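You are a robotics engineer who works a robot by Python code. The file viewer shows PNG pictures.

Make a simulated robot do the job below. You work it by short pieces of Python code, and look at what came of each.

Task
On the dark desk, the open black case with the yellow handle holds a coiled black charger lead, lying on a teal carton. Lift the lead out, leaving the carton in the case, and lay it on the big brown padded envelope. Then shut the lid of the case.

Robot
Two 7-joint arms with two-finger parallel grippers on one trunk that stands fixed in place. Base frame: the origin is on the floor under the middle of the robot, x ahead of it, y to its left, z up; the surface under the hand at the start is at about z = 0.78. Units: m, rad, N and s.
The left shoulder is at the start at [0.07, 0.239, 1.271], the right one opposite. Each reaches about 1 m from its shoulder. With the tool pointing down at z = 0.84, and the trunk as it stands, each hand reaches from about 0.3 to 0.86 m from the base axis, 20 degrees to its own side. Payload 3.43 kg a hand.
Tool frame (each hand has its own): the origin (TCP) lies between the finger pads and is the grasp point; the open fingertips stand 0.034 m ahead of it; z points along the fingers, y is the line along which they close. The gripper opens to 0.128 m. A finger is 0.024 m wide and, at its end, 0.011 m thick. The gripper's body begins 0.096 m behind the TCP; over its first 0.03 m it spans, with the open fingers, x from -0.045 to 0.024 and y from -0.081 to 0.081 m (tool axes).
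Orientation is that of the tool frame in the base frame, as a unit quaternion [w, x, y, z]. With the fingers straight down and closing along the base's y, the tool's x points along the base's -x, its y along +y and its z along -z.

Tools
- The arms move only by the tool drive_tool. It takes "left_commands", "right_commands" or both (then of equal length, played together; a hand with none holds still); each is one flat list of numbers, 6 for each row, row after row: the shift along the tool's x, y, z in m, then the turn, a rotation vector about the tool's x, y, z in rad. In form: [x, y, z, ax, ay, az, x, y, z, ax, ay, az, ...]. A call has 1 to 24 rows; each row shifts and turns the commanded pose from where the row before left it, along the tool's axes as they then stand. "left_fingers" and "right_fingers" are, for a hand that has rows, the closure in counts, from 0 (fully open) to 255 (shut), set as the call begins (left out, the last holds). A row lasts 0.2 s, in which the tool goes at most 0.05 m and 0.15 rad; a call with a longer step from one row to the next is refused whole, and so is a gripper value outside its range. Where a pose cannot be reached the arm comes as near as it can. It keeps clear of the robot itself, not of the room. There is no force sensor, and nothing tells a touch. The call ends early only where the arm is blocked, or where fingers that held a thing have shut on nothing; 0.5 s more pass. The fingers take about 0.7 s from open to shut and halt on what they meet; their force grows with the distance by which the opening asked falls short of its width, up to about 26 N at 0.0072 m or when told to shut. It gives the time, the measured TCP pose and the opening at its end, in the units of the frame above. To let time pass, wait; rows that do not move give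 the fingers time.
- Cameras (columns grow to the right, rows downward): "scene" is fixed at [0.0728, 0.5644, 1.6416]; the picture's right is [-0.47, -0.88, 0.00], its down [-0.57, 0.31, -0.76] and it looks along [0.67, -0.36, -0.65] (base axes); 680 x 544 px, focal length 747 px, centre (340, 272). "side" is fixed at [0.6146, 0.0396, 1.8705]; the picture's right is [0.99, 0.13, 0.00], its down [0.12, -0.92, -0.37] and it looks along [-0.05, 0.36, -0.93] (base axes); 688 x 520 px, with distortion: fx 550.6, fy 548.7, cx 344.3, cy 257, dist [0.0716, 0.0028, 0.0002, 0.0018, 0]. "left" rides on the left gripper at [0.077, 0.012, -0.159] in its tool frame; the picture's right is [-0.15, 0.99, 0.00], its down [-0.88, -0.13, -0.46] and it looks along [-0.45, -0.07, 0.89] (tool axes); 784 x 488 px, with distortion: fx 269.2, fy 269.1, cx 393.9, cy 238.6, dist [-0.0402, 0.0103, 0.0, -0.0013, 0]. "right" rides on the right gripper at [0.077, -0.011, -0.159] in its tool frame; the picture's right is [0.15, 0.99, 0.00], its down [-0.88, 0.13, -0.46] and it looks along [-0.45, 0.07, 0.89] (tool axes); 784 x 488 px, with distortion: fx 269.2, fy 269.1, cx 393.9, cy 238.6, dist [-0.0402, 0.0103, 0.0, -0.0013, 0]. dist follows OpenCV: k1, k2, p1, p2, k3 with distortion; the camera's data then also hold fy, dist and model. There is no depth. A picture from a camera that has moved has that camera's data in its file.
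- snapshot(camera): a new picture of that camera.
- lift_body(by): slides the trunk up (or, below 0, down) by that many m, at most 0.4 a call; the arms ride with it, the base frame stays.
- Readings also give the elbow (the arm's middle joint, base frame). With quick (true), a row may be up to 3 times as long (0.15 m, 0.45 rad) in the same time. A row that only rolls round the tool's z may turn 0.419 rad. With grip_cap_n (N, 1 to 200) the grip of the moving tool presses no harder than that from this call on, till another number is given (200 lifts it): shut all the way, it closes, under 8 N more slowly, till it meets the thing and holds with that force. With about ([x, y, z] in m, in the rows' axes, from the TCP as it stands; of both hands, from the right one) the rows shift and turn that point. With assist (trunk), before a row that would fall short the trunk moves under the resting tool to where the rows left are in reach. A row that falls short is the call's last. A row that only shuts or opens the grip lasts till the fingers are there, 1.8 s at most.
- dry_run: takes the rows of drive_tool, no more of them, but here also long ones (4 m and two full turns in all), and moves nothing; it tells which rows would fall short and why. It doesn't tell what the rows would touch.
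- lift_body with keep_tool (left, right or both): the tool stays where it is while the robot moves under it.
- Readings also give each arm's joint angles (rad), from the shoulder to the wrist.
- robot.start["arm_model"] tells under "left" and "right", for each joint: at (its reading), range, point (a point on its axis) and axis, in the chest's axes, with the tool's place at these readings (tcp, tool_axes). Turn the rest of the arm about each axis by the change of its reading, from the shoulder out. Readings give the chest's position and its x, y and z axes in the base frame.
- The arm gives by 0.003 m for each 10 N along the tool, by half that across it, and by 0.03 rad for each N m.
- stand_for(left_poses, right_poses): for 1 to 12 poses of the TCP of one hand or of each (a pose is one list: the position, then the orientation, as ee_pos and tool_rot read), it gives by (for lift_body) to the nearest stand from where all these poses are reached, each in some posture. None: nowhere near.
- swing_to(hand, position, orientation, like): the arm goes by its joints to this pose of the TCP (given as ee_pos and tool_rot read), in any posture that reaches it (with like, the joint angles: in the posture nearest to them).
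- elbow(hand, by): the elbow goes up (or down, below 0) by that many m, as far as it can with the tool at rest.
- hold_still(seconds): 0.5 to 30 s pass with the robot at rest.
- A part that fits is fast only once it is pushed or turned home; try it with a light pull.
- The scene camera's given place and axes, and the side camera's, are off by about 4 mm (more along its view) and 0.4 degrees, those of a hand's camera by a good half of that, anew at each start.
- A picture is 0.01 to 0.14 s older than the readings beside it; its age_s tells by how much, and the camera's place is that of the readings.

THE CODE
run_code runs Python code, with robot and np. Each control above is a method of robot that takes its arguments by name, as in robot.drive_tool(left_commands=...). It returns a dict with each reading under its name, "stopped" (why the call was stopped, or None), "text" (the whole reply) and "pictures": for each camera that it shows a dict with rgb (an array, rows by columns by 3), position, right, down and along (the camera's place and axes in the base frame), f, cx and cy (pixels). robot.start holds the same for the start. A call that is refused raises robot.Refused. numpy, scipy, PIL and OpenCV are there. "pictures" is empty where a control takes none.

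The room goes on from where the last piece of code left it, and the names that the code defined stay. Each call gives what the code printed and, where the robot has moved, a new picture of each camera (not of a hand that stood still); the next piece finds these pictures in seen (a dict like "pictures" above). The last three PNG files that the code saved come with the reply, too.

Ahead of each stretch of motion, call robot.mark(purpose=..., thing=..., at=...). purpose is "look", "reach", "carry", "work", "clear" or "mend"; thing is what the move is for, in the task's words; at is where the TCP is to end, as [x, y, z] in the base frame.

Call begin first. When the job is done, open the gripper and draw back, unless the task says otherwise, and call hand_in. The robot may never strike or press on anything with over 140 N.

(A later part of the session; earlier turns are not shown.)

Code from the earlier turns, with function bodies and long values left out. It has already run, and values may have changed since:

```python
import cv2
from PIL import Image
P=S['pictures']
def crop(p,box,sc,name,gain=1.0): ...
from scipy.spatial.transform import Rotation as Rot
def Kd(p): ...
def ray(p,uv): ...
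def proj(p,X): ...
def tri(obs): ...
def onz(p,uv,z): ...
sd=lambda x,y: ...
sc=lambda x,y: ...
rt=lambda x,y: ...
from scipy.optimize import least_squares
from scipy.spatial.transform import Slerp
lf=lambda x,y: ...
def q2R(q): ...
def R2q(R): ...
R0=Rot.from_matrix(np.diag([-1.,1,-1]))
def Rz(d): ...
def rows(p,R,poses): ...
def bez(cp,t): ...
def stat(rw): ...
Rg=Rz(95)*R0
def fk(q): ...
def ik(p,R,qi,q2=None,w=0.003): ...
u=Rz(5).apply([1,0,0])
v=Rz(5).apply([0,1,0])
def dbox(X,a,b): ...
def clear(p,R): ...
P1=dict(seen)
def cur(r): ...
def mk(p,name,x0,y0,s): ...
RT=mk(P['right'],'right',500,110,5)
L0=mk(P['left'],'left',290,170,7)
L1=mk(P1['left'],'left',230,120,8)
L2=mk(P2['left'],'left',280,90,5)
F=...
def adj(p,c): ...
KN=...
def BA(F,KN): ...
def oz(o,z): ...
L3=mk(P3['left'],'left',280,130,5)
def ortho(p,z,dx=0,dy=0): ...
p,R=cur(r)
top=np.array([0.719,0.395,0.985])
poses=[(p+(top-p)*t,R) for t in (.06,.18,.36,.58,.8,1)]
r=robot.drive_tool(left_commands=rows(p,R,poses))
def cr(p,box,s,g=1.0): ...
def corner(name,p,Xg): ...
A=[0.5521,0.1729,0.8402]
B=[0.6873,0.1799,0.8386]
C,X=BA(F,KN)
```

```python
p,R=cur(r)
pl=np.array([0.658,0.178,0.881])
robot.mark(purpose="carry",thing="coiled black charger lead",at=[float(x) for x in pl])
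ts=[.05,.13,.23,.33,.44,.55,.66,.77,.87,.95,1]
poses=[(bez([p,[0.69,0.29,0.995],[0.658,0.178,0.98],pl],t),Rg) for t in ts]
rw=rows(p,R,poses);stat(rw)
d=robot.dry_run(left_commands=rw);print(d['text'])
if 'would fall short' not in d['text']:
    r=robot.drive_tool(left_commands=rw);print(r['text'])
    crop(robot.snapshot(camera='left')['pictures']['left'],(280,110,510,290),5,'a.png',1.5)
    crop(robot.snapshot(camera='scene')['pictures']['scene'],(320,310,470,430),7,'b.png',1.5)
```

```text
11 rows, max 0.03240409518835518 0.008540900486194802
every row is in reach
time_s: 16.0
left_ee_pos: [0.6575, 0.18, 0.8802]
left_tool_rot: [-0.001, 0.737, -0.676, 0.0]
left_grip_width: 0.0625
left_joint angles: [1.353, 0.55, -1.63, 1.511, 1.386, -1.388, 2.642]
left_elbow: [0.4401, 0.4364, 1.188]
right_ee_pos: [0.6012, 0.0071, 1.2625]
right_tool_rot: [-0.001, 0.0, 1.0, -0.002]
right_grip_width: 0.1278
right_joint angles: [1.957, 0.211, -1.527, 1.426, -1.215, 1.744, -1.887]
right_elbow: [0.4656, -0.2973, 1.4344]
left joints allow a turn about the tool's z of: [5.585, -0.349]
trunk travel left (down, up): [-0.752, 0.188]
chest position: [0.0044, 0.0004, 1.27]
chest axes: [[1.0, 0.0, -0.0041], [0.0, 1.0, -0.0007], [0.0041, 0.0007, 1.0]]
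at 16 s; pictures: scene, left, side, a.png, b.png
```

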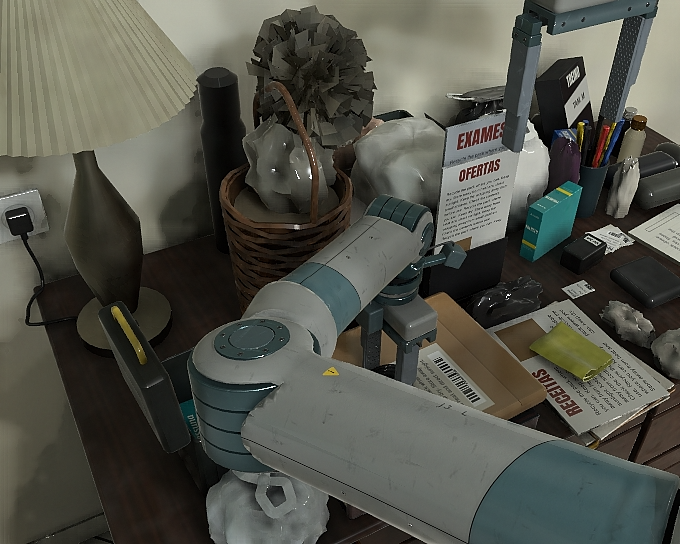

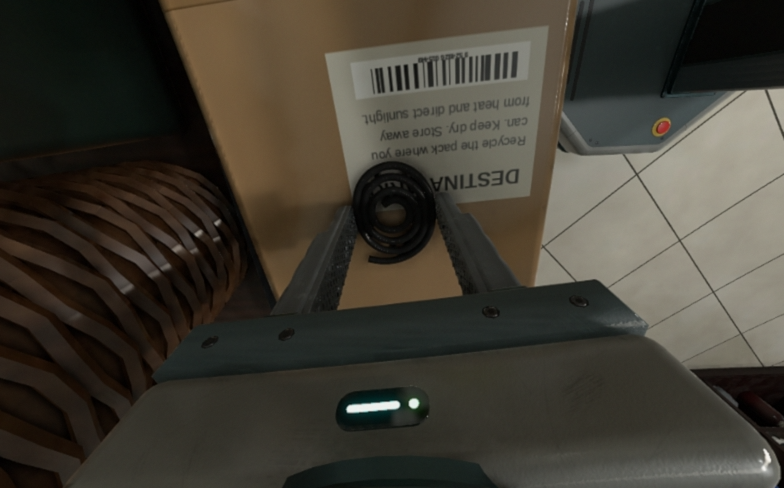

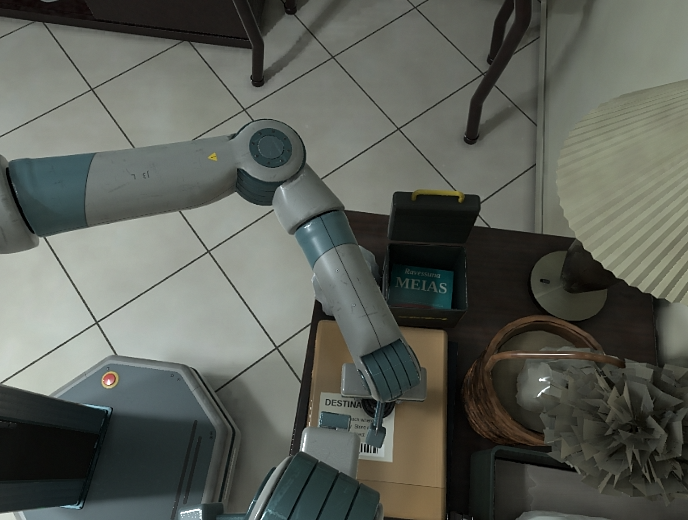

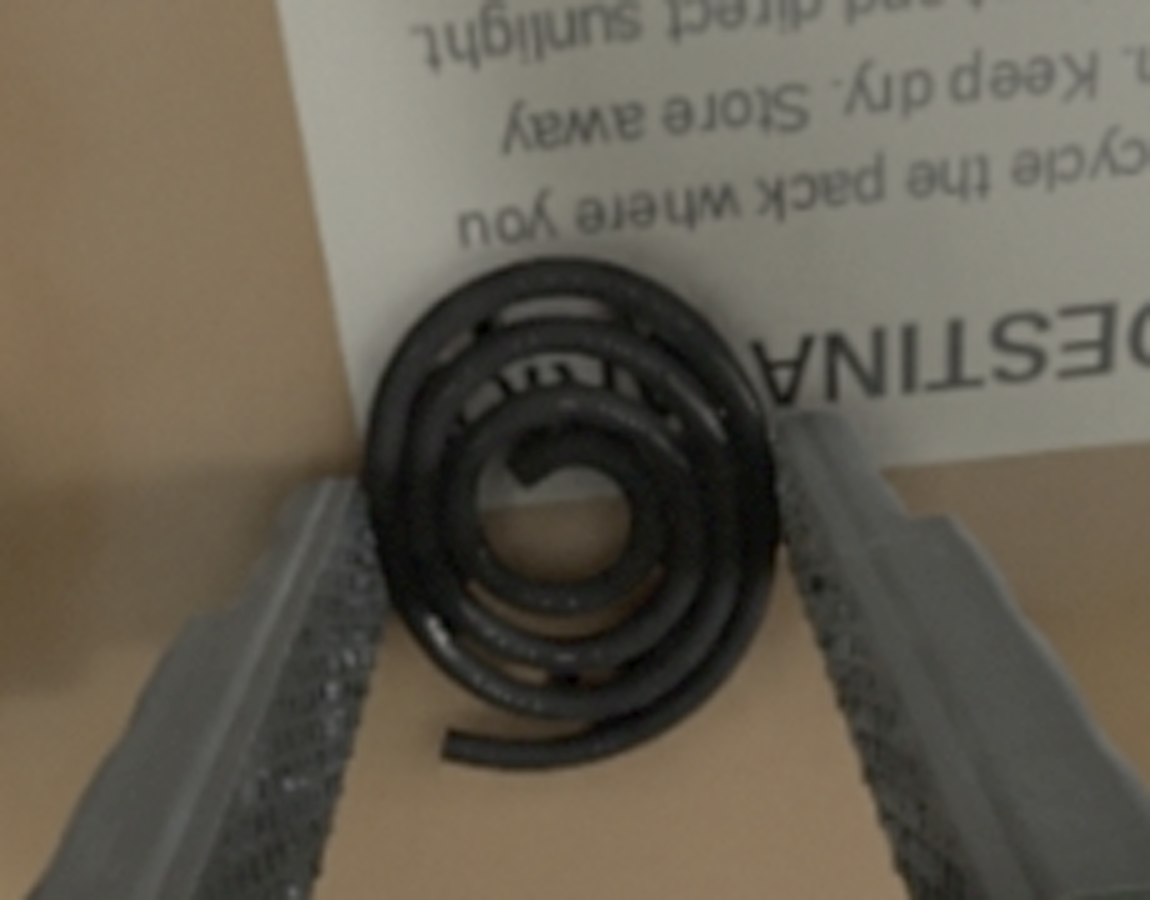

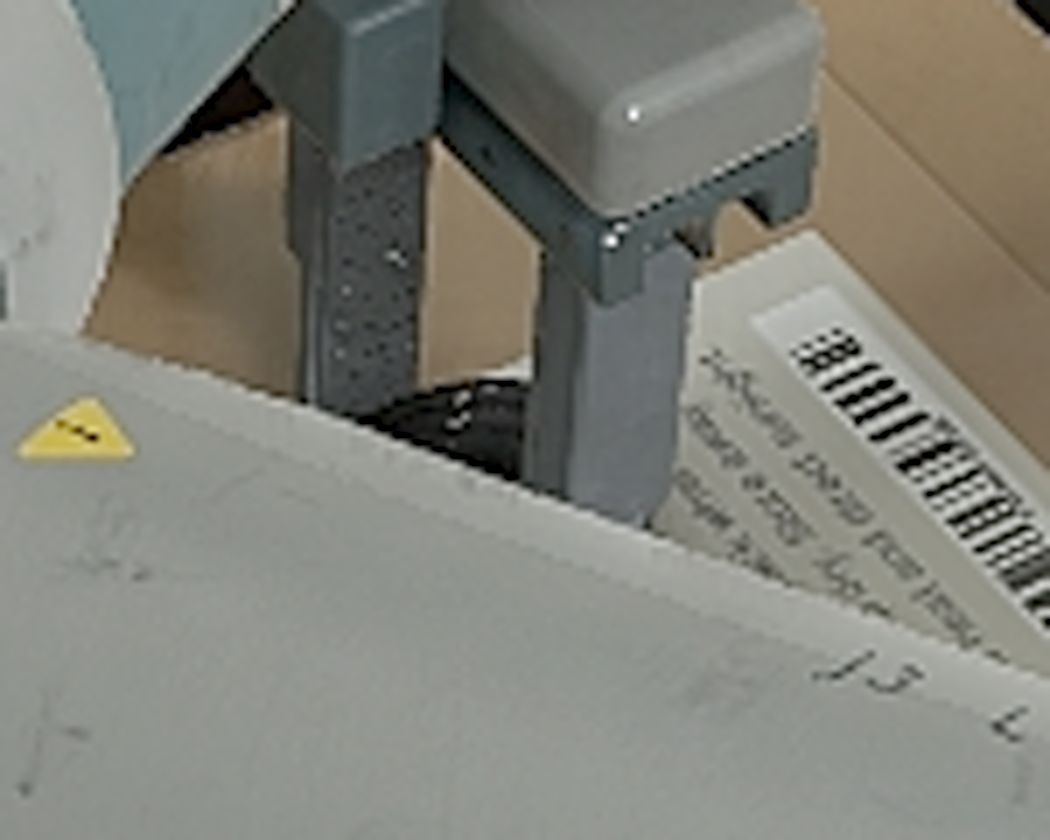

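```python
P5=dict(seen)
a=adj(P5['left'],C['left'])
for z in (.838,.842,.846):
    print(z,onz(a,(325.5,52.5),z),onz(a,(548.5,26),z),np.linalg.norm(onz(a,(325.5,52.5),z)-onz(a,(548.5,26),z)))
print(np.linalg.norm(X['e1']-X['e2']))
def avg(cam,n=5):
    ps=[robot.snapshot(camera=cam)['pictures'][cam] for _ in range(n)]
    q=dict(ps[0]);q['rgb']=np.mean([x['rgb'] for x in ps],0).round().astype(np.uint8);return q
s5=avg('scene');d5=avg('side');r5=avg('right')
crop(s5,(85,290,225,470),6,'a.png',2.0)
crop(d5,(375,178,495,258),9,'b.png',2.0)
crop(r5,(570,185,700,305),8,'c.png',2.0)
```

```text
0.838 [0.6942 0.0704 0.838 ] [0.554 0.064 0.838] 0.14035554236582473
0.842 [0.6934 0.071  0.842 ] [0.5559 0.0648 0.842 ] 0.1376073578699074
0.846 [0.6925 0.0716 0.846 ] [0.5578 0.0655 0.846 ] 0.1348591733739901
0.13488702586833598
at 16 s; pictures: a.png, b.png, c.png
```

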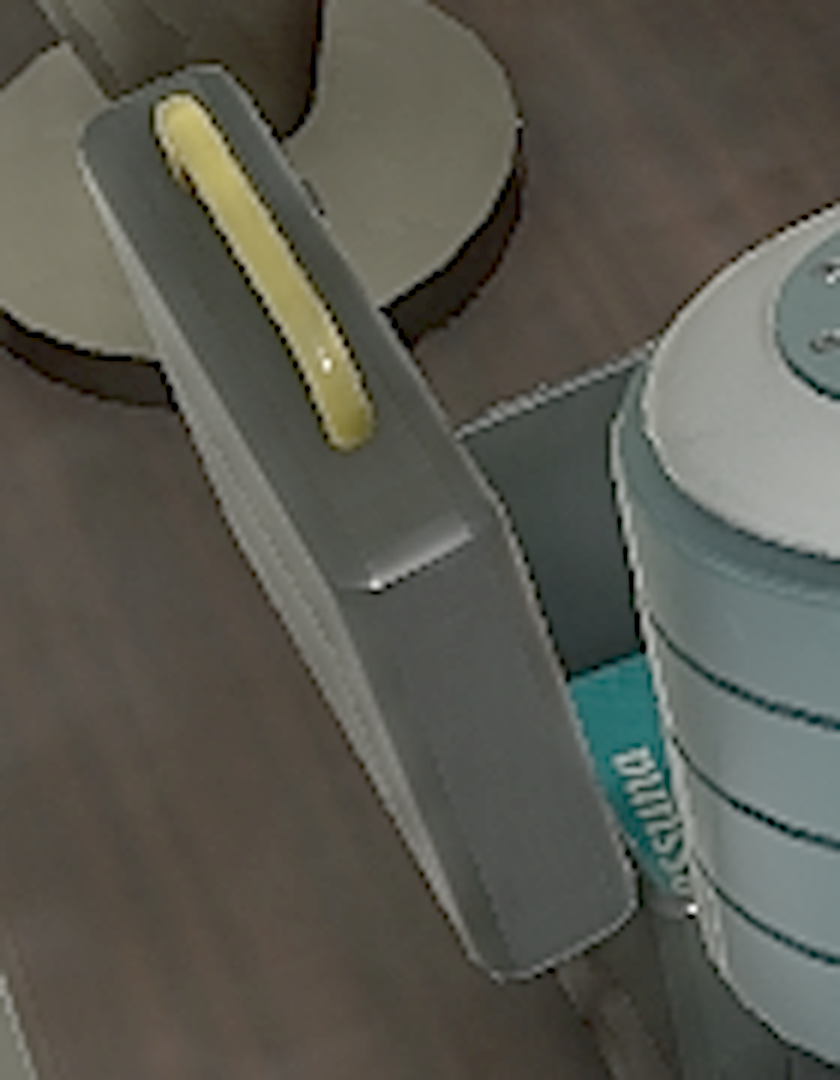

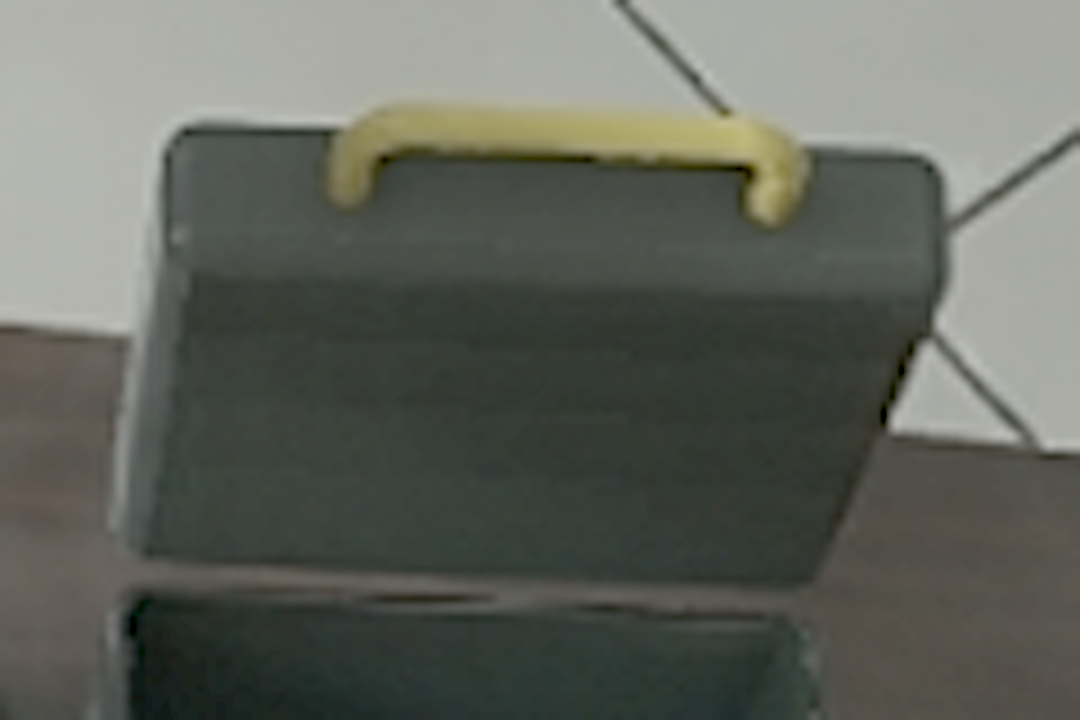

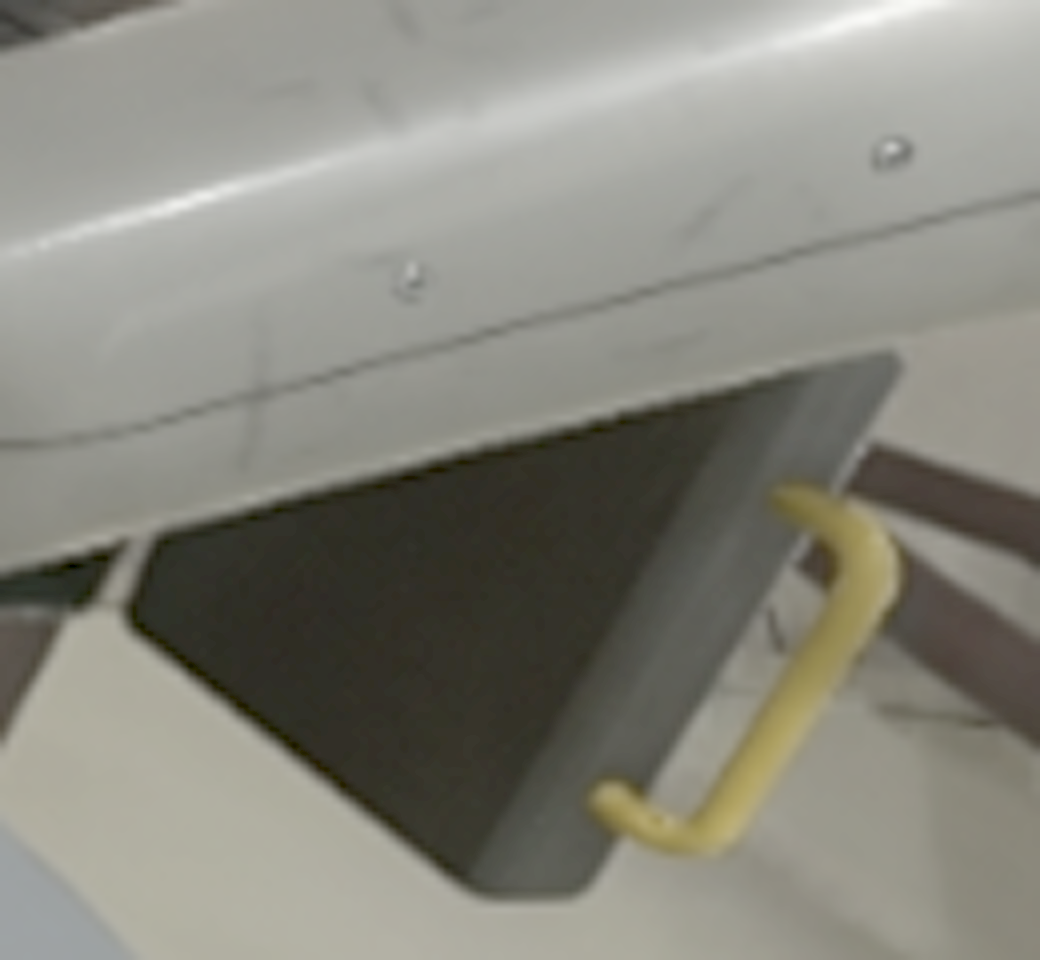

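```python
from scipy.spatial import ConvexHull
sph=np.array([[np.cos(a)*np.cos(b),np.sin(a)*np.cos(b),np.sin(b)] for a in np.linspace(0,2*np.pi,16,endpoint=False) for b in np.linspace(-np.pi/2,np.pi/2,9)])
def lidpts(q):
    cx,cy,cz,yaw,th,W,D,T,rr=q
    Rl=Rz(yaw)*Rot.from_euler('x',-th,degrees=True)
    cs=np.array([[i*(W/2-rr),j*(D/2-rr),k*(T/2-rr)] for i in(-1,1) for j in(-1,1) for k in(-1,1)])
    return np.array([cx,cy,cz])+Rl.apply((cs[:,None]+rr*sph[None]).reshape(-1,3))
S5=mk(s5,'scene',85,290,6);D5=mk(d5,'side',375,178,9)
sil=[[S5(*a) for a in [(125,97),(180,70),(215,64),(260,120),(380,312),(455,435),(500,510),(565,680),(630,860),(636,900),(600,935),(550,966),(505,980),(470,945),(350,735),(235,530),(160,360),(80,165),(82,135)]],
[D5(*a) for a in [(220,125),(320,128),(850,150),(915,153),(945,195),(945,280),(882,430),(835,545),(790,582),(500,570),(180,558),(112,510),(130,345),(160,190),(175,135)]],
[RT(*a) for a in [(590,463),(680,492),(760,522),(860,560),(915,600),(885,660),(740,905),(690,935),(630,920),(530,843),(445,778),(430,750),(490,610),(548,485)]],
[L0(*a) for a in [(555,573),(610,610),(660,770),(700,900)]],
[L1(*a) for a in [(750,893),(950,868),(1020,860),(1065,950)]],
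[L2(*a) for a in [(320,940),(600,908),(920,870)]]]
def res(q):
    Xl=lidpts(q);o=[]
    for obs in sil:
        n,p,_=obs[0];h=ConvexHull(proj(adj(p,C[n]),Xl)).equations
        o+=[(h[:,:2]@np.array(uv)+h[:,2]).max() for _,_,uv in obs]
    return o
s=least_squares(res,[.7115,.487,.968,5,95,.149,.128,.035,.007],x_scale=[.001]*3+[1,1]+[.001]*4,loss='soft_l1')
print(s.x,np.round(s.fun,1));LQ=s.x
cx,cy,cz,yaw,th,W,D,T,rr=LQ
Rl=Rz(yaw)*Rot.from_euler('x',-th,degrees=True)
cc=np.mean([X[k] for k in('rim_nr','rim_fr','rim_nl','rim_fl')],0)
print('case centre',cc,[Rz(-yaw).apply(X[k]-cc) for k in('rim_nr','rim_fr','rim_nl','rim_fl')])
print('lid rear lower edge',Rz(-yaw).apply(LQ[:3]+Rl.apply([0,D/2,-T/2])-cc))
for k in X:
    if k[0]=='h':print(k,Rl.inv().apply(X[k]-LQ[:3]))
```

```text
[ 0.7121  0.4872  0.9696  5.0529 94.7683  0.1496  0.1309  0.0335  0.0085] [ 0.3  0.7  1.2  0.3  0.1 -0.3 -0.7  0.2  0.5  0.2 -0.7 -0.1  0.1 -0.1 -0.  -0.3  0.4  0.3 -0.3  0.   0.1  0.   0.1  0.  -0.3 -0.2  0.2 -1.1 -1.2
 -1.   0.   0.  -0.6 -0.1 -0.4 -0.8 -0.1  0.5 -1.  -0.5  0.1 -0.8 -0.3 -0.2 -0.1 -0.3 -0.  -0.6  1.2  0.5  0.4  0.3 -0.3 -0.6  0.8  1.7  0.7  0.4
  0.4]
case centre [0.7193 0.4005 0.9044] [array([-0.0717, -0.0616, -0.0005]), array([ 0.0708, -0.0623,  0.0017]), array([-0.0721,  0.0603,  0.0009]), array([ 0.073 ,  0.0636, -0.0021])]
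lid rear lower edge [0.0005 0.0648 0.0013]
h_near_foot [-0.0398 -0.0635 -0.0002]
h_far_foot [ 0.0398 -0.0671 -0.0033]
h_near_bend [-0.0379 -0.0843 -0.0003]
h_far_bend [ 0.0366 -0.085   0.    ]
at 16 s; pictures: none, as the robot has not moved
```

```python
sdA=adj(P['side'],C['side']);scA=adj(P['scene'],C['scene'])
o1=[(sdA,(280+x/3,150+y/3)) for x,y in [(790,495),(700,512),(640,570),(607,650),(610,720),(650,790),(720,850),(780,875),(900,530),(965,595)]]
o2=[(scA,(x/2,y/2)) for x,y in [(440,385),(455,420),(500,447),(560,457),(620,452),(675,428),(703,385),(690,350),(460,345)]]
f=lambda q:[(np.linalg.norm((onz(p,uv,q[2])[:2]-q[:2])/q[3:5])-1)*.1 for p,uv in o1+o2]
s=least_squares(f,[.93,.27,1.04,.1,.1]);print('basket rim',s.x,s.fun)
print(onz(adj(P1['left'],C['left']),(82,80),s.x[2]),onz(adj(P1['left'],C['left']),(75,30),s.x[2]),onz(adj(P1['left'],C['left']),(95,115),s.x[2]))
H=cc+v*0.0645;H[2]=0.905
def lidR(a): return Rz(5)*Rot.from_euler('x',-a,degrees=True)
def hand(a,tilt,rad=0.1445,back=0.028):
    c=H+lidR(a).apply([0,-rad,0.017]);R=Rot.from_rotvec(u*np.radians(tilt))*Rg
    return c-R.apply([0,0,back]),R
Bd=np.array([[x,y,z] for x in(-.025,0,.025) for y in(-.075,) for z in(-.096,-.125,-.155)]+[[.09,-.01,-.16]])
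for te in (20,35,50,60):
    out=[]
    for a in np.linspace(95,0,8):
        p_,R_=hand(a,-5+(te+5)*(95-a)/95);Xb=p_+R_.apply(Bd)
        out.append((np.linalg.norm(Xb[:,:2]-s.x[:2],axis=1)-s.x[3:5].max()).min())
    print(te,np.array(out),Xb[:,2].min())
```

```text
basket rim [0.8942 0.2138 1.0439 0.096  0.0934] [ 0.0018  0.0005 -0.0034 -0.0005  0.0026  0.0011  0.0001 -0.0006  0.0027  0.0002 -0.0011 -0.0005 -0.0004 -0.001   0.0004  0.0006  0.     -0.0015
 -0.0014]
[0.8228 0.2586 1.0439] [0.8084 0.2275 1.0439] [0.827  0.284  1.0439]
20 [ 0.1708  0.1338  0.101   0.0757  0.0443  0.0192  0.0028 -0.0058] 1.029971381394311
35 [ 0.1708  0.1284  0.0924  0.0602  0.0246  0.0003 -0.0111 -0.0129] 1.0092354425830588
50 [ 0.1708  0.1233  0.0847  0.0444  0.0085 -0.0103 -0.0127 -0.0129] 0.9739000707403614
60 [ 0.1708  0.1199  0.0801  0.0348  0.0003 -0.0128 -0.0129 -0.013 ] 0.9380577136594006
at 16 s; pictures: none, as the robot has not moved
```

```python
BK=s.x
def hand(a,tilt,lean=15,back=0.0255,off=-0.005):
    c=H+lidR(a).apply([off,-0.151,0.017])
    R=Rz(5)*Rot.from_euler('x',tilt,degrees=True)*Rot.from_euler('y',-lean,degrees=True)*R0
    return c-R.apply([0,0,back]),R
print(hand(95,-5)[1].apply([0,0,1]),hand(95,-5,back=0,off=0)[0])
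p,R=cur(r)
Bd=np.array([[x,y,z] for x in(-.03,0,.03) for y in(-.075,0,.075) for z in(-.096,-.125,-.155)]+[[-.05,0,z] for z in (-.1,-.15,-.2,-.25)])
for t0,te,lean in [(-15,55,15),(-15,65,15),(-10,65,22),(-5,75,25)]:
    arc=[hand(a,t0+(te-t0)*(95-a)/95,lean) for a in np.linspace(95,0,11)]
    poses=[(p+[0,0.01,.06],Rg),(np.array([.68,.38,1.12]),Rz(40)*R0),hand(95,t0,lean,back=.07)]+arc+[hand(0,te,lean,back=.06)]
    print(t0,te,lean,robot.dry_run(left_commands=rows(p,R,poses))['text'])
    print(' basket',min((np.linalg.norm((a+b.apply(Bd))[:,:2]-BK[:2],axis=1)-.098).min() for a,b in poses),'low',(poses[-1][0]+poses[-1][1].apply(Bd))[:,2].min())
    q=np.array(r['left_joint angles'])
    for i,(a,b) in enumerate(poses):
        q,e=ik(a,b,q)
        if i in(3,8,13):print('  ',q,round(e,4),fk(q)[2][3],fk(q)[2][5])
```

```text
[ 0.2652 -0.0613 -0.9623] [0.711  0.4948 1.0539]
-15 55 15 every row is in reach
 basket 0.04923538773507094 low 0.9425390592545175
   [ 1.4991  1.0794 -1.3798  1.3277  1.6642 -1.3532  0.3554] 0.0 [0.3002 0.602  1.2611] [0.6329 0.5536 1.2979]
   [ 1.589   0.7535 -1.6166  1.5806  1.1637 -1.6439  0.8593] 0.0 [0.4047 0.5087 1.2761] [0.6565 0.2833 1.2652]
   [ 1.4373  0.3184 -1.9302  1.2998  0.8795 -1.885   0.9989] 0.0 [0.4812 0.3445 1.2047] [0.6724 0.102  1.067 ]
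-15 65 15 every row is in reach
 basket 0.049314569756930576 low 0.9144274577374234
   [ 1.4991  1.0794 -1.3798  1.3277  1.6642 -1.3532  0.3554] 0.0 [0.3002 0.602  1.2611] [0.6329 0.5536 1.2979]
   [ 1.5952  0.7167 -1.6495  1.5775  1.1198 -1.6959  0.8738] 0.0 [0.4143 0.4963 1.2773] [0.6583 0.263  1.2568]
   [ 1.4087  0.2345 -2.009   1.1987  0.8294 -1.9563  0.9648] 0.0 [0.4857 0.3102 1.1894] [0.6743 0.08   1.0288]
-10 65 22 every row is in reach
 basket 0.0648865855543917 low 0.910405241665115
   [ 1.517   1.1375 -1.4339  1.4978  1.5249 -1.2373  0.4812] 0.0 [0.2791 0.6146 1.2647] [0.6048 0.5278 1.2927]
   [ 1.5898  0.7496 -1.6766  1.6945  0.9981 -1.668   0.9356] 0.0 [0.4056 0.5075 1.2744] [0.6286 0.2552 1.2429]
   [ 1.4095  0.2879 -2.0149  1.3396  0.7298 -1.9459  1.0033] 0.0 [0.4814 0.3328 1.1903] [0.6434 0.0865 1.0246]
-5 75 25 every row is in reach
 basket 0.0648865855543917 low 0.882866989077451
   [ 1.5378  1.1475 -1.4736  1.5815  1.4065 -1.2191  0.5618] 0.0 [0.2756 0.6167 1.2678] [0.5941 0.5053 1.29  ]
   [ 1.5888  0.7142 -1.7316  1.7292  0.8922 -1.7307  0.9589] 0.0 [0.4148 0.4957 1.2724] [0.6182 0.2302 1.222 ]
   [ 1.3769  0.2363 -2.0964  1.2944  0.6381 -2.0063  0.9615] 0.0 [0.482  0.3123 1.1739] [0.6316 0.0763 0.9834]
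at 16 s; pictures: scene, side
```

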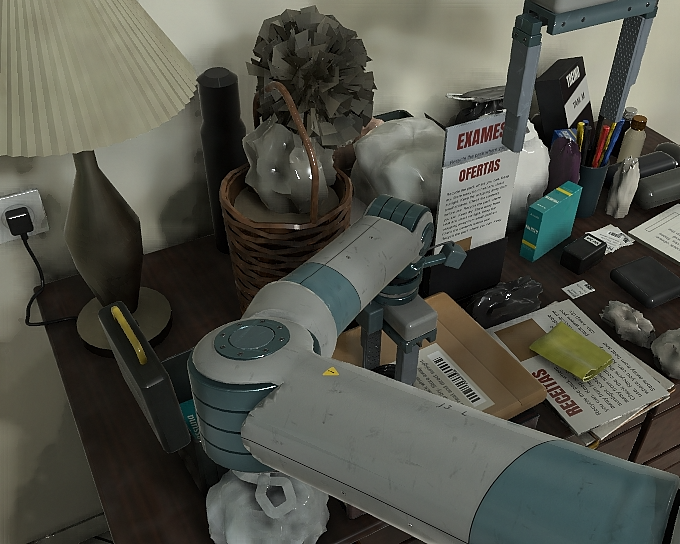

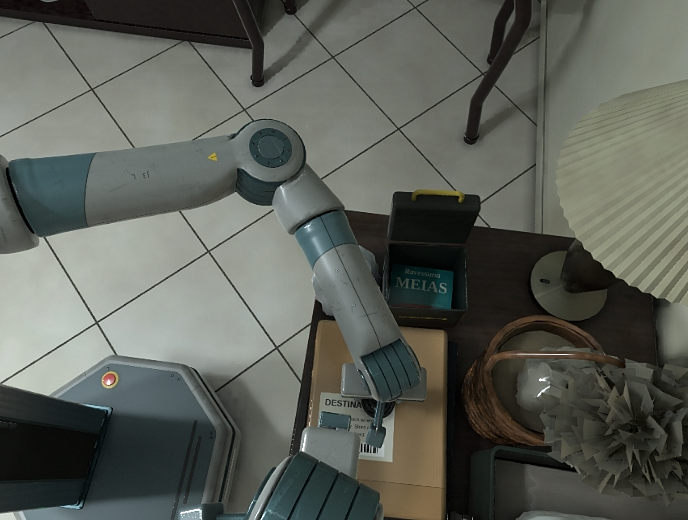

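```python
p,R=cur(r)
up=p+[0,0.003,0.05]
robot.mark(purpose="clear",thing="coiled black charger lead",at=[float(x) for x in up])
r=robot.drive_tool(left_commands=rows(p,R,[(p,R),(p,R),(p,R),(p+[0,0,.018],R),(up,R)]),left_fingers=66);print(r['left_ee_pos'],r['left_grip_width'],r['stopped'])
crop(robot.snapshot(camera='left')['pictures']['left'],(250,60,550,300),3,'a.png',1.5)
p,R=cur(r)
T0,TE,LE=-10,65,12
pre,Rp=hand(95,T0,LE,back=0.056)
N=14;sl=Slerp([0,1],Rot.concatenate([R,Rp]))
poses=[(bez([p,[0.66,0.24,1.09],[0.675,0.48,1.19],pre],i/N),sl(min(1,i/13))) for i in range(1,N+1)]
rw=rows(p,R,poses);stat(rw)
G=np.array([[x,y,z] for x in(-.012,.012) for y in(-.035,.035) for z in(.034,-.01,-.05,-.096)]+[[x,y,z] for x in(-.045,.03) for y in(-.081,0,.081) for z in(-.096,-.15)])
cl=[clear(a,b) for a,b in poses];print(np.array(cl),min((np.linalg.norm((a+b.apply(Bd))[:,:2]-BK[:2],axis=1)-.098).min() for a,b in poses))
d=robot.dry_run(left_commands=rw);print(d['text'])
if 'would fall short' not in d['text'] and min(cl)>0.015 and r['left_grip_width']>0.085:
    robot.mark(purpose="reach",thing="yellow handle of the case's lid",at=[float(x) for x in hand(95,T0,LE)[0]])
    r=robot.drive_tool(left_commands=rw,left_fingers=185);print(r['text'])
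```

```text
[0.6577, 0.1814, 0.9269] 0.0946 None
14 rows, max 0.03769616424573871 0.1205496229143571
[0.1219 0.1094 0.1061 0.1137 0.1302 0.1072 0.082  0.0654 0.0533 0.0438 0.0387 0.0342 0.0301 0.0273] 0.06463060332227749
every row is in reach
time_s: 21.3
left_ee_pos: [0.6943, 0.5042, 1.109]
left_tool_rot: [0.106, -0.053, 0.99, -0.081]
left_grip_width: 0.0356
left_joint angles: [1.616, 1.054, -1.438, 1.332, 1.634, -1.485, 0.386]
left_elbow: [0.3091, 0.5964, 1.2852]
right_ee_pos: [0.6021, 0.0074, 1.262]
right_tool_rot: [-0.001, 0.0, 1.0, -0.002]
right_grip_width: 0.1278
right_joint angles: [1.958, 0.213, -1.525, 1.422, -1.213, 1.745, -1.89]
right_elbow: [0.4633, -0.2978, 1.4284]
left joints allow a turn about the tool's z of: [3.316, -2.618]
trunk travel left (down, up): [-0.752, 0.188]
chest position: [0.0049, 0.0027, 1.2674]
chest axes: [[1.0, 0.0, -0.0045], [0.0, 1.0, -0.0018], [0.0045, 0.0018, 1.0]]
at 21 s; pictures: scene, left, side, a.png
```

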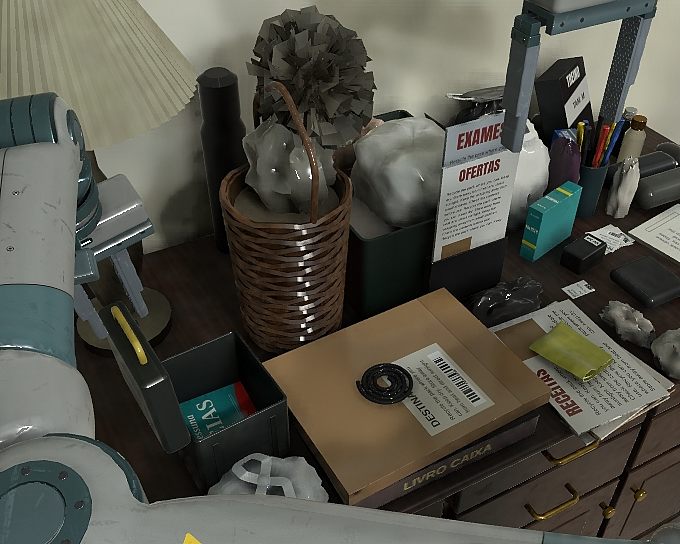

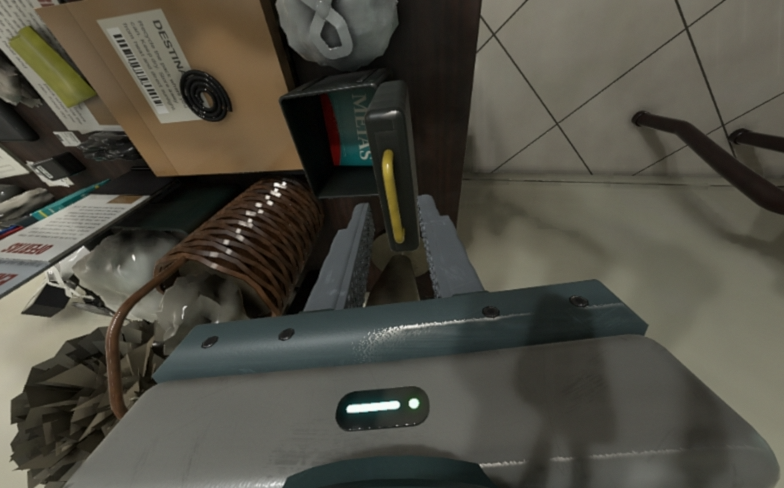

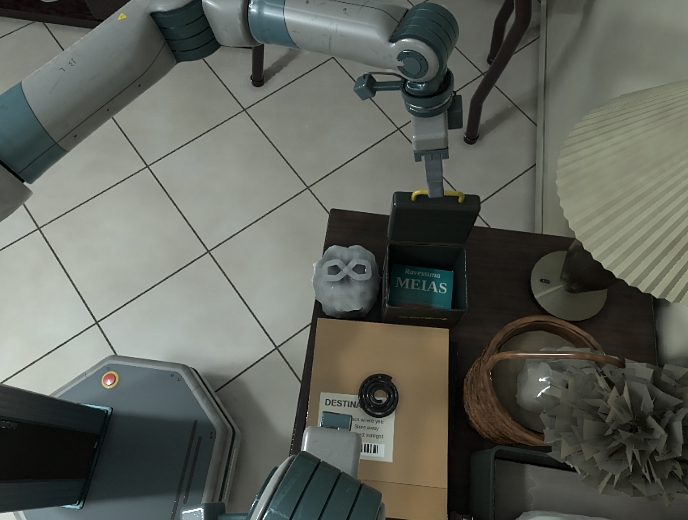

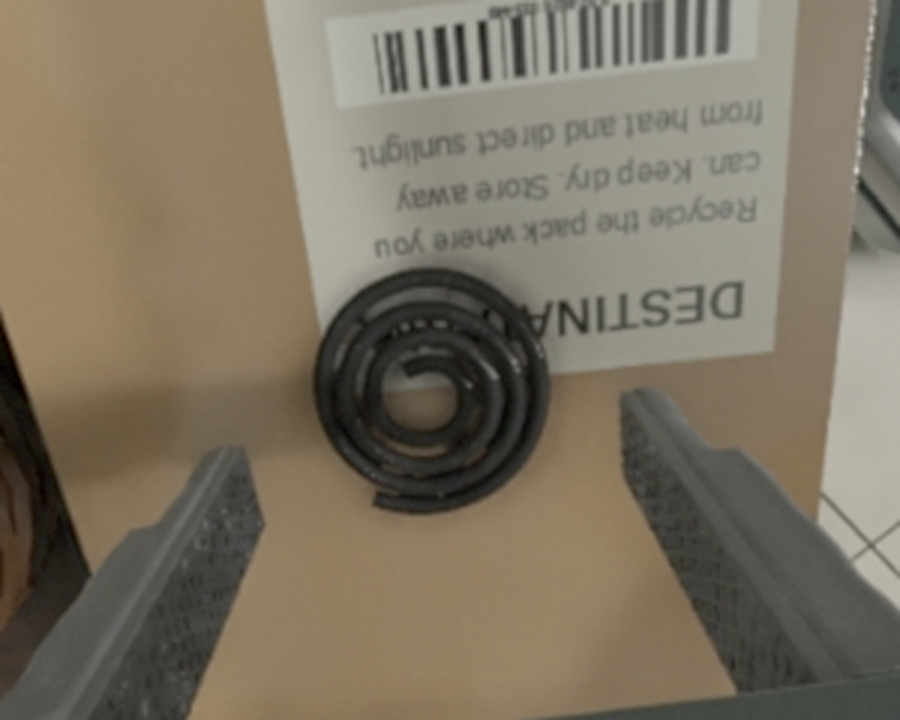

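```python
P6=dict(seen)
def overlay(p,name,a,box,s_,fn,g=1.8):
    im=cr(p,box,s_,g).copy();q=adj(p,C[name])
    T_=lambda Xs:((proj(q,Xs)-box[:2]+.5)*s_-.5).round().astype(np.int32)
    hp=H+lidR(a).apply([[-.04,-.13,.017],[-.04,-.143,.017],[-.032,-.151,.017],[.032,-.151,.017],[.04,-.143,.017],[.04,-.13,.017]])
    cv2.polylines(im,[T_(hp)],False,(255,0,0),1)
    c=H+lidR(a).apply([0,-.065,.017])
    cv2.polylines(im,[cv2.convexHull(T_(lidpts([*c,5,a,.1496,.13,.0335,.0085])))],True,(0,255,0),1)
    cv2.polylines(im,[T_(H+lidR(0).apply([[-.075,0,0],[.075,0,0],[.075,-.129,0],[-.075,-.129,0]]))],True,(0,160,255),1)
    Image.fromarray(im).save(fn)
overlay(P6['left'],'left',95,(270,60,490,280),5,'a.png')
overlay(P6['side'],'side',95,(370,150,500,330),6,'b.png')
overlay(P6['scene'],'scene',95,(70,240,300,470),5,'c.png')
```

```text
at 21 s; pictures: a.png, b.png, c.png
```

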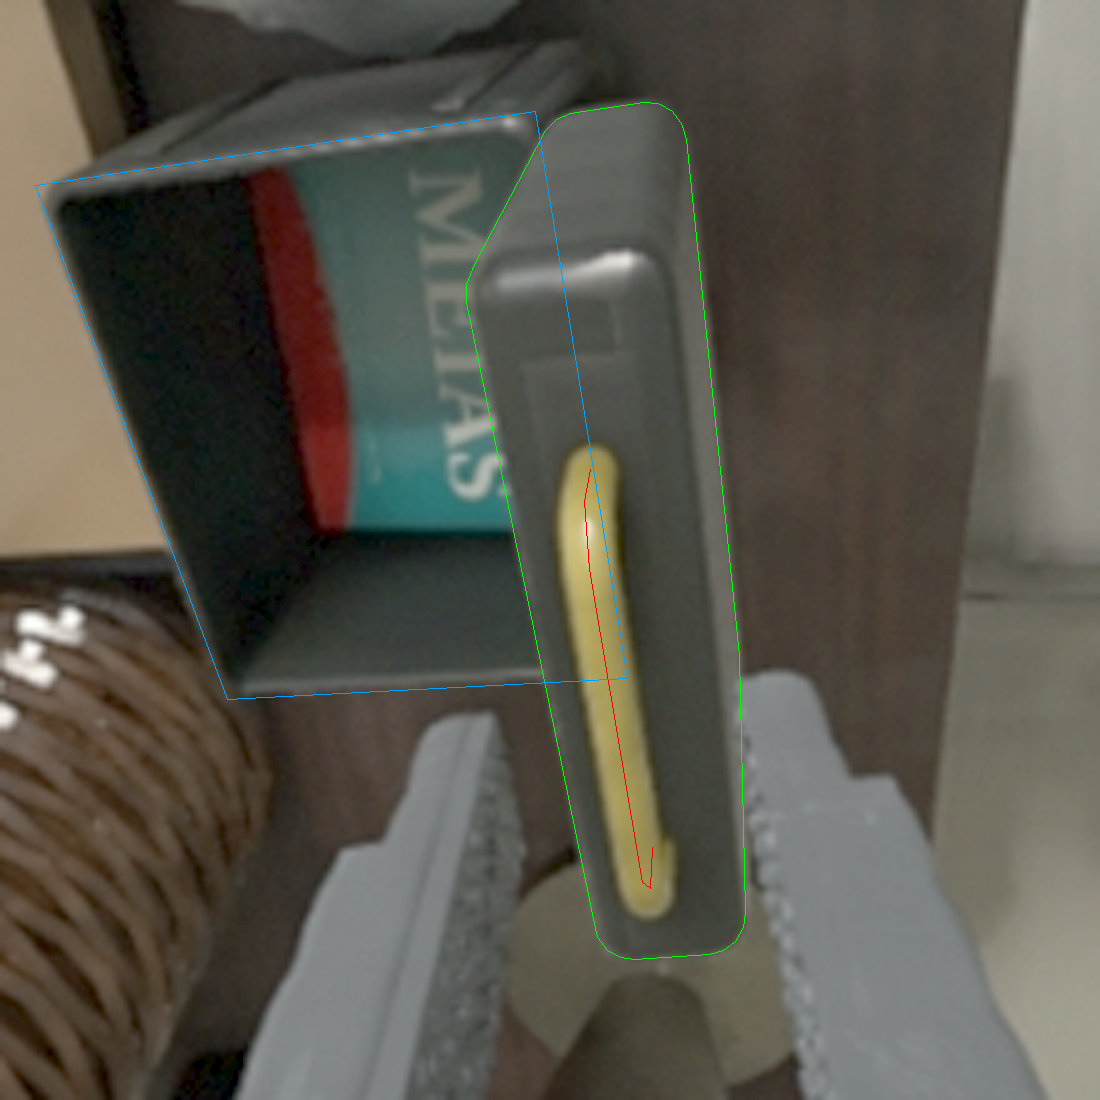

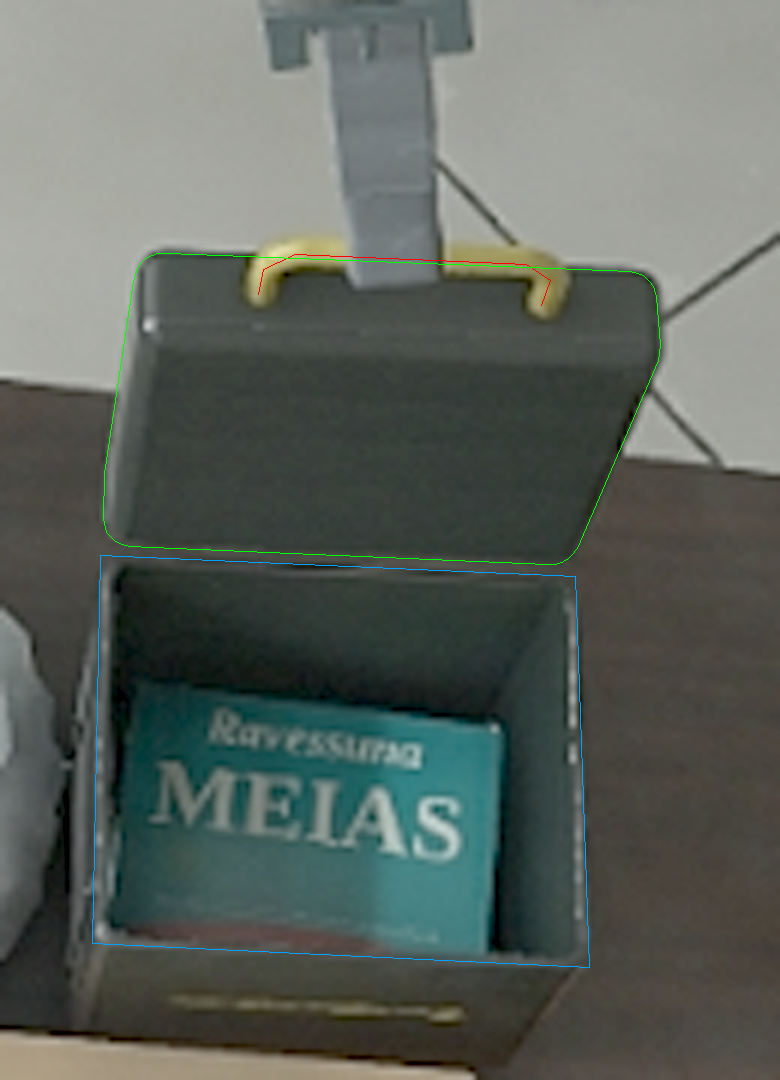

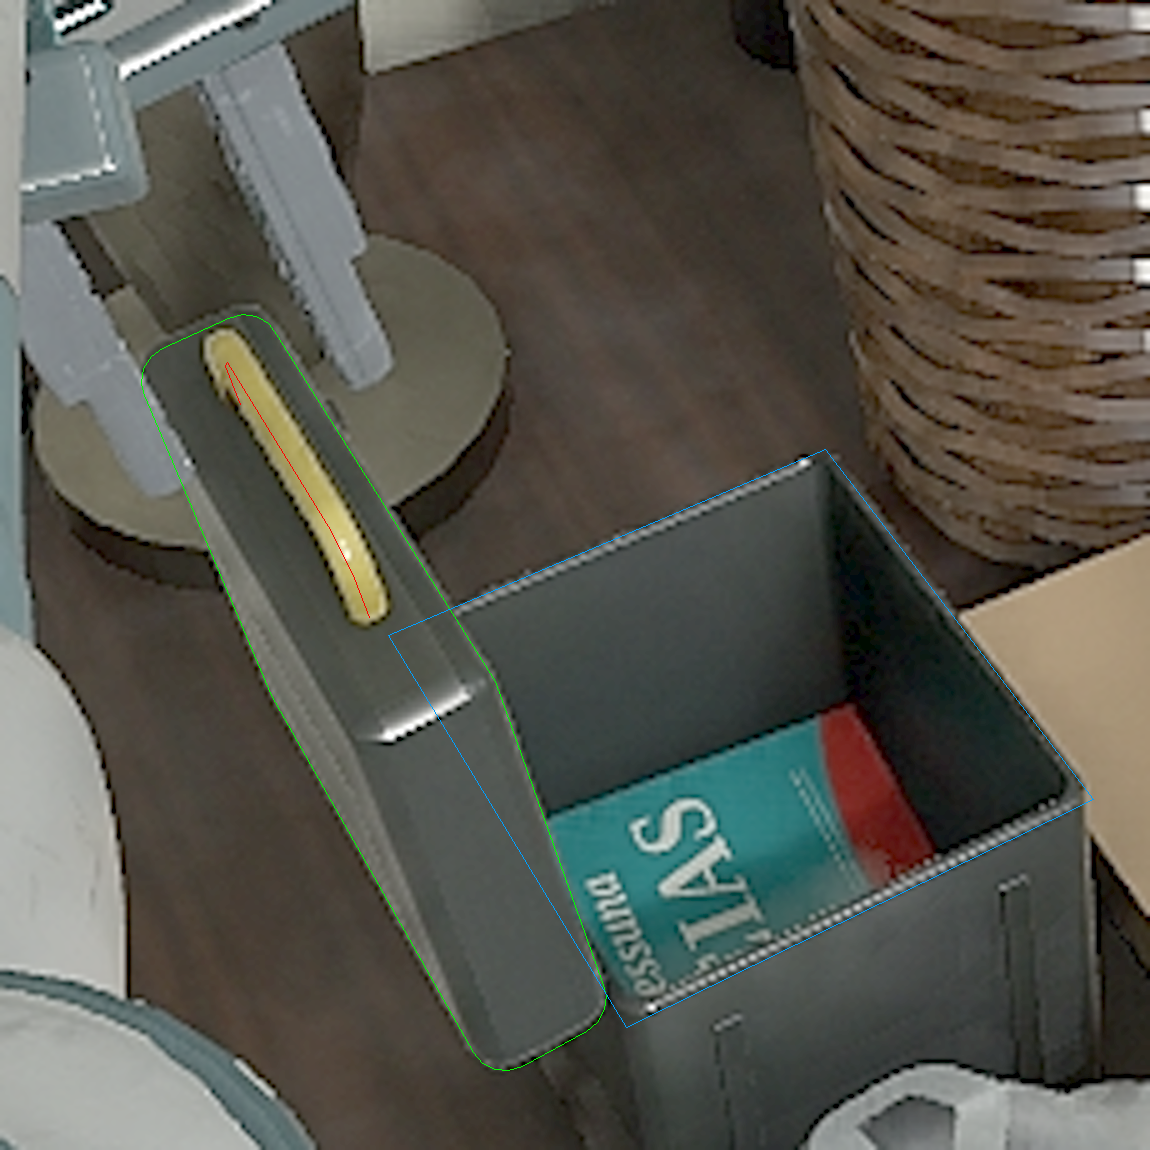

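```python
p,R=cur(r)
poses=[hand(95,T0,LE,back=b) for b in (.038,.0255)]
robot.mark(purpose="reach",thing="yellow handle of the case's lid",at=[float(x) for x in poses[-1][0]])
r=robot.drive_tool(left_commands=rows(p,R,poses));print(r['left_ee_pos'],poses[-1][0],r['stopped'])
r=robot.drive_tool(left_commands=[0.]*6,left_fingers=255,grip_cap_n=8);print(r['text'])
overlay(robot.snapshot(camera='left')['pictures']['left'],'left',95,(270,60,490,280),5,'a.png')
overlay(robot.snapshot(camera='scene')['pictures']['scene'],'scene',95,(70,240,300,470),5,'c.png')
```

```text
[0.6999, 0.4977, 1.0791] [0.7004 0.4982 1.0785] None
time_s: 25.0
left_ee_pos: [0.7005, 0.4976, 1.078]
left_tool_rot: [0.108, -0.055, 0.989, -0.082]
left_grip_width: 0.0077
left_joint angles: [1.571, 1.051, -1.463, 1.339, 1.628, -1.412, 0.393]
left_elbow: [0.3105, 0.5938, 1.2737]
right_ee_pos: [0.6021, 0.0075, 1.262]
right_tool_rot: [-0.001, 0.0, 1.0, -0.002]
right_grip_width: 0.1278
right_joint angles: [1.955, 0.215, -1.527, 1.428, -1.215, 1.742, -1.888]
right_elbow: [0.4609, -0.3019, 1.4322]
left joints allow a turn about the tool's z of: [3.316, -2.618]
trunk travel left (down, up): [-0.752, 0.188]
chest position: [0.0055, 0.0028, 1.2706]
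chest axes: [[1.0, 0.0, -0.0047], [0.0, 1.0, -0.0019], [0.0047, 0.0019, 1.0]]
at 25 s; pictures: scene, left, side, a.png, c.png
```

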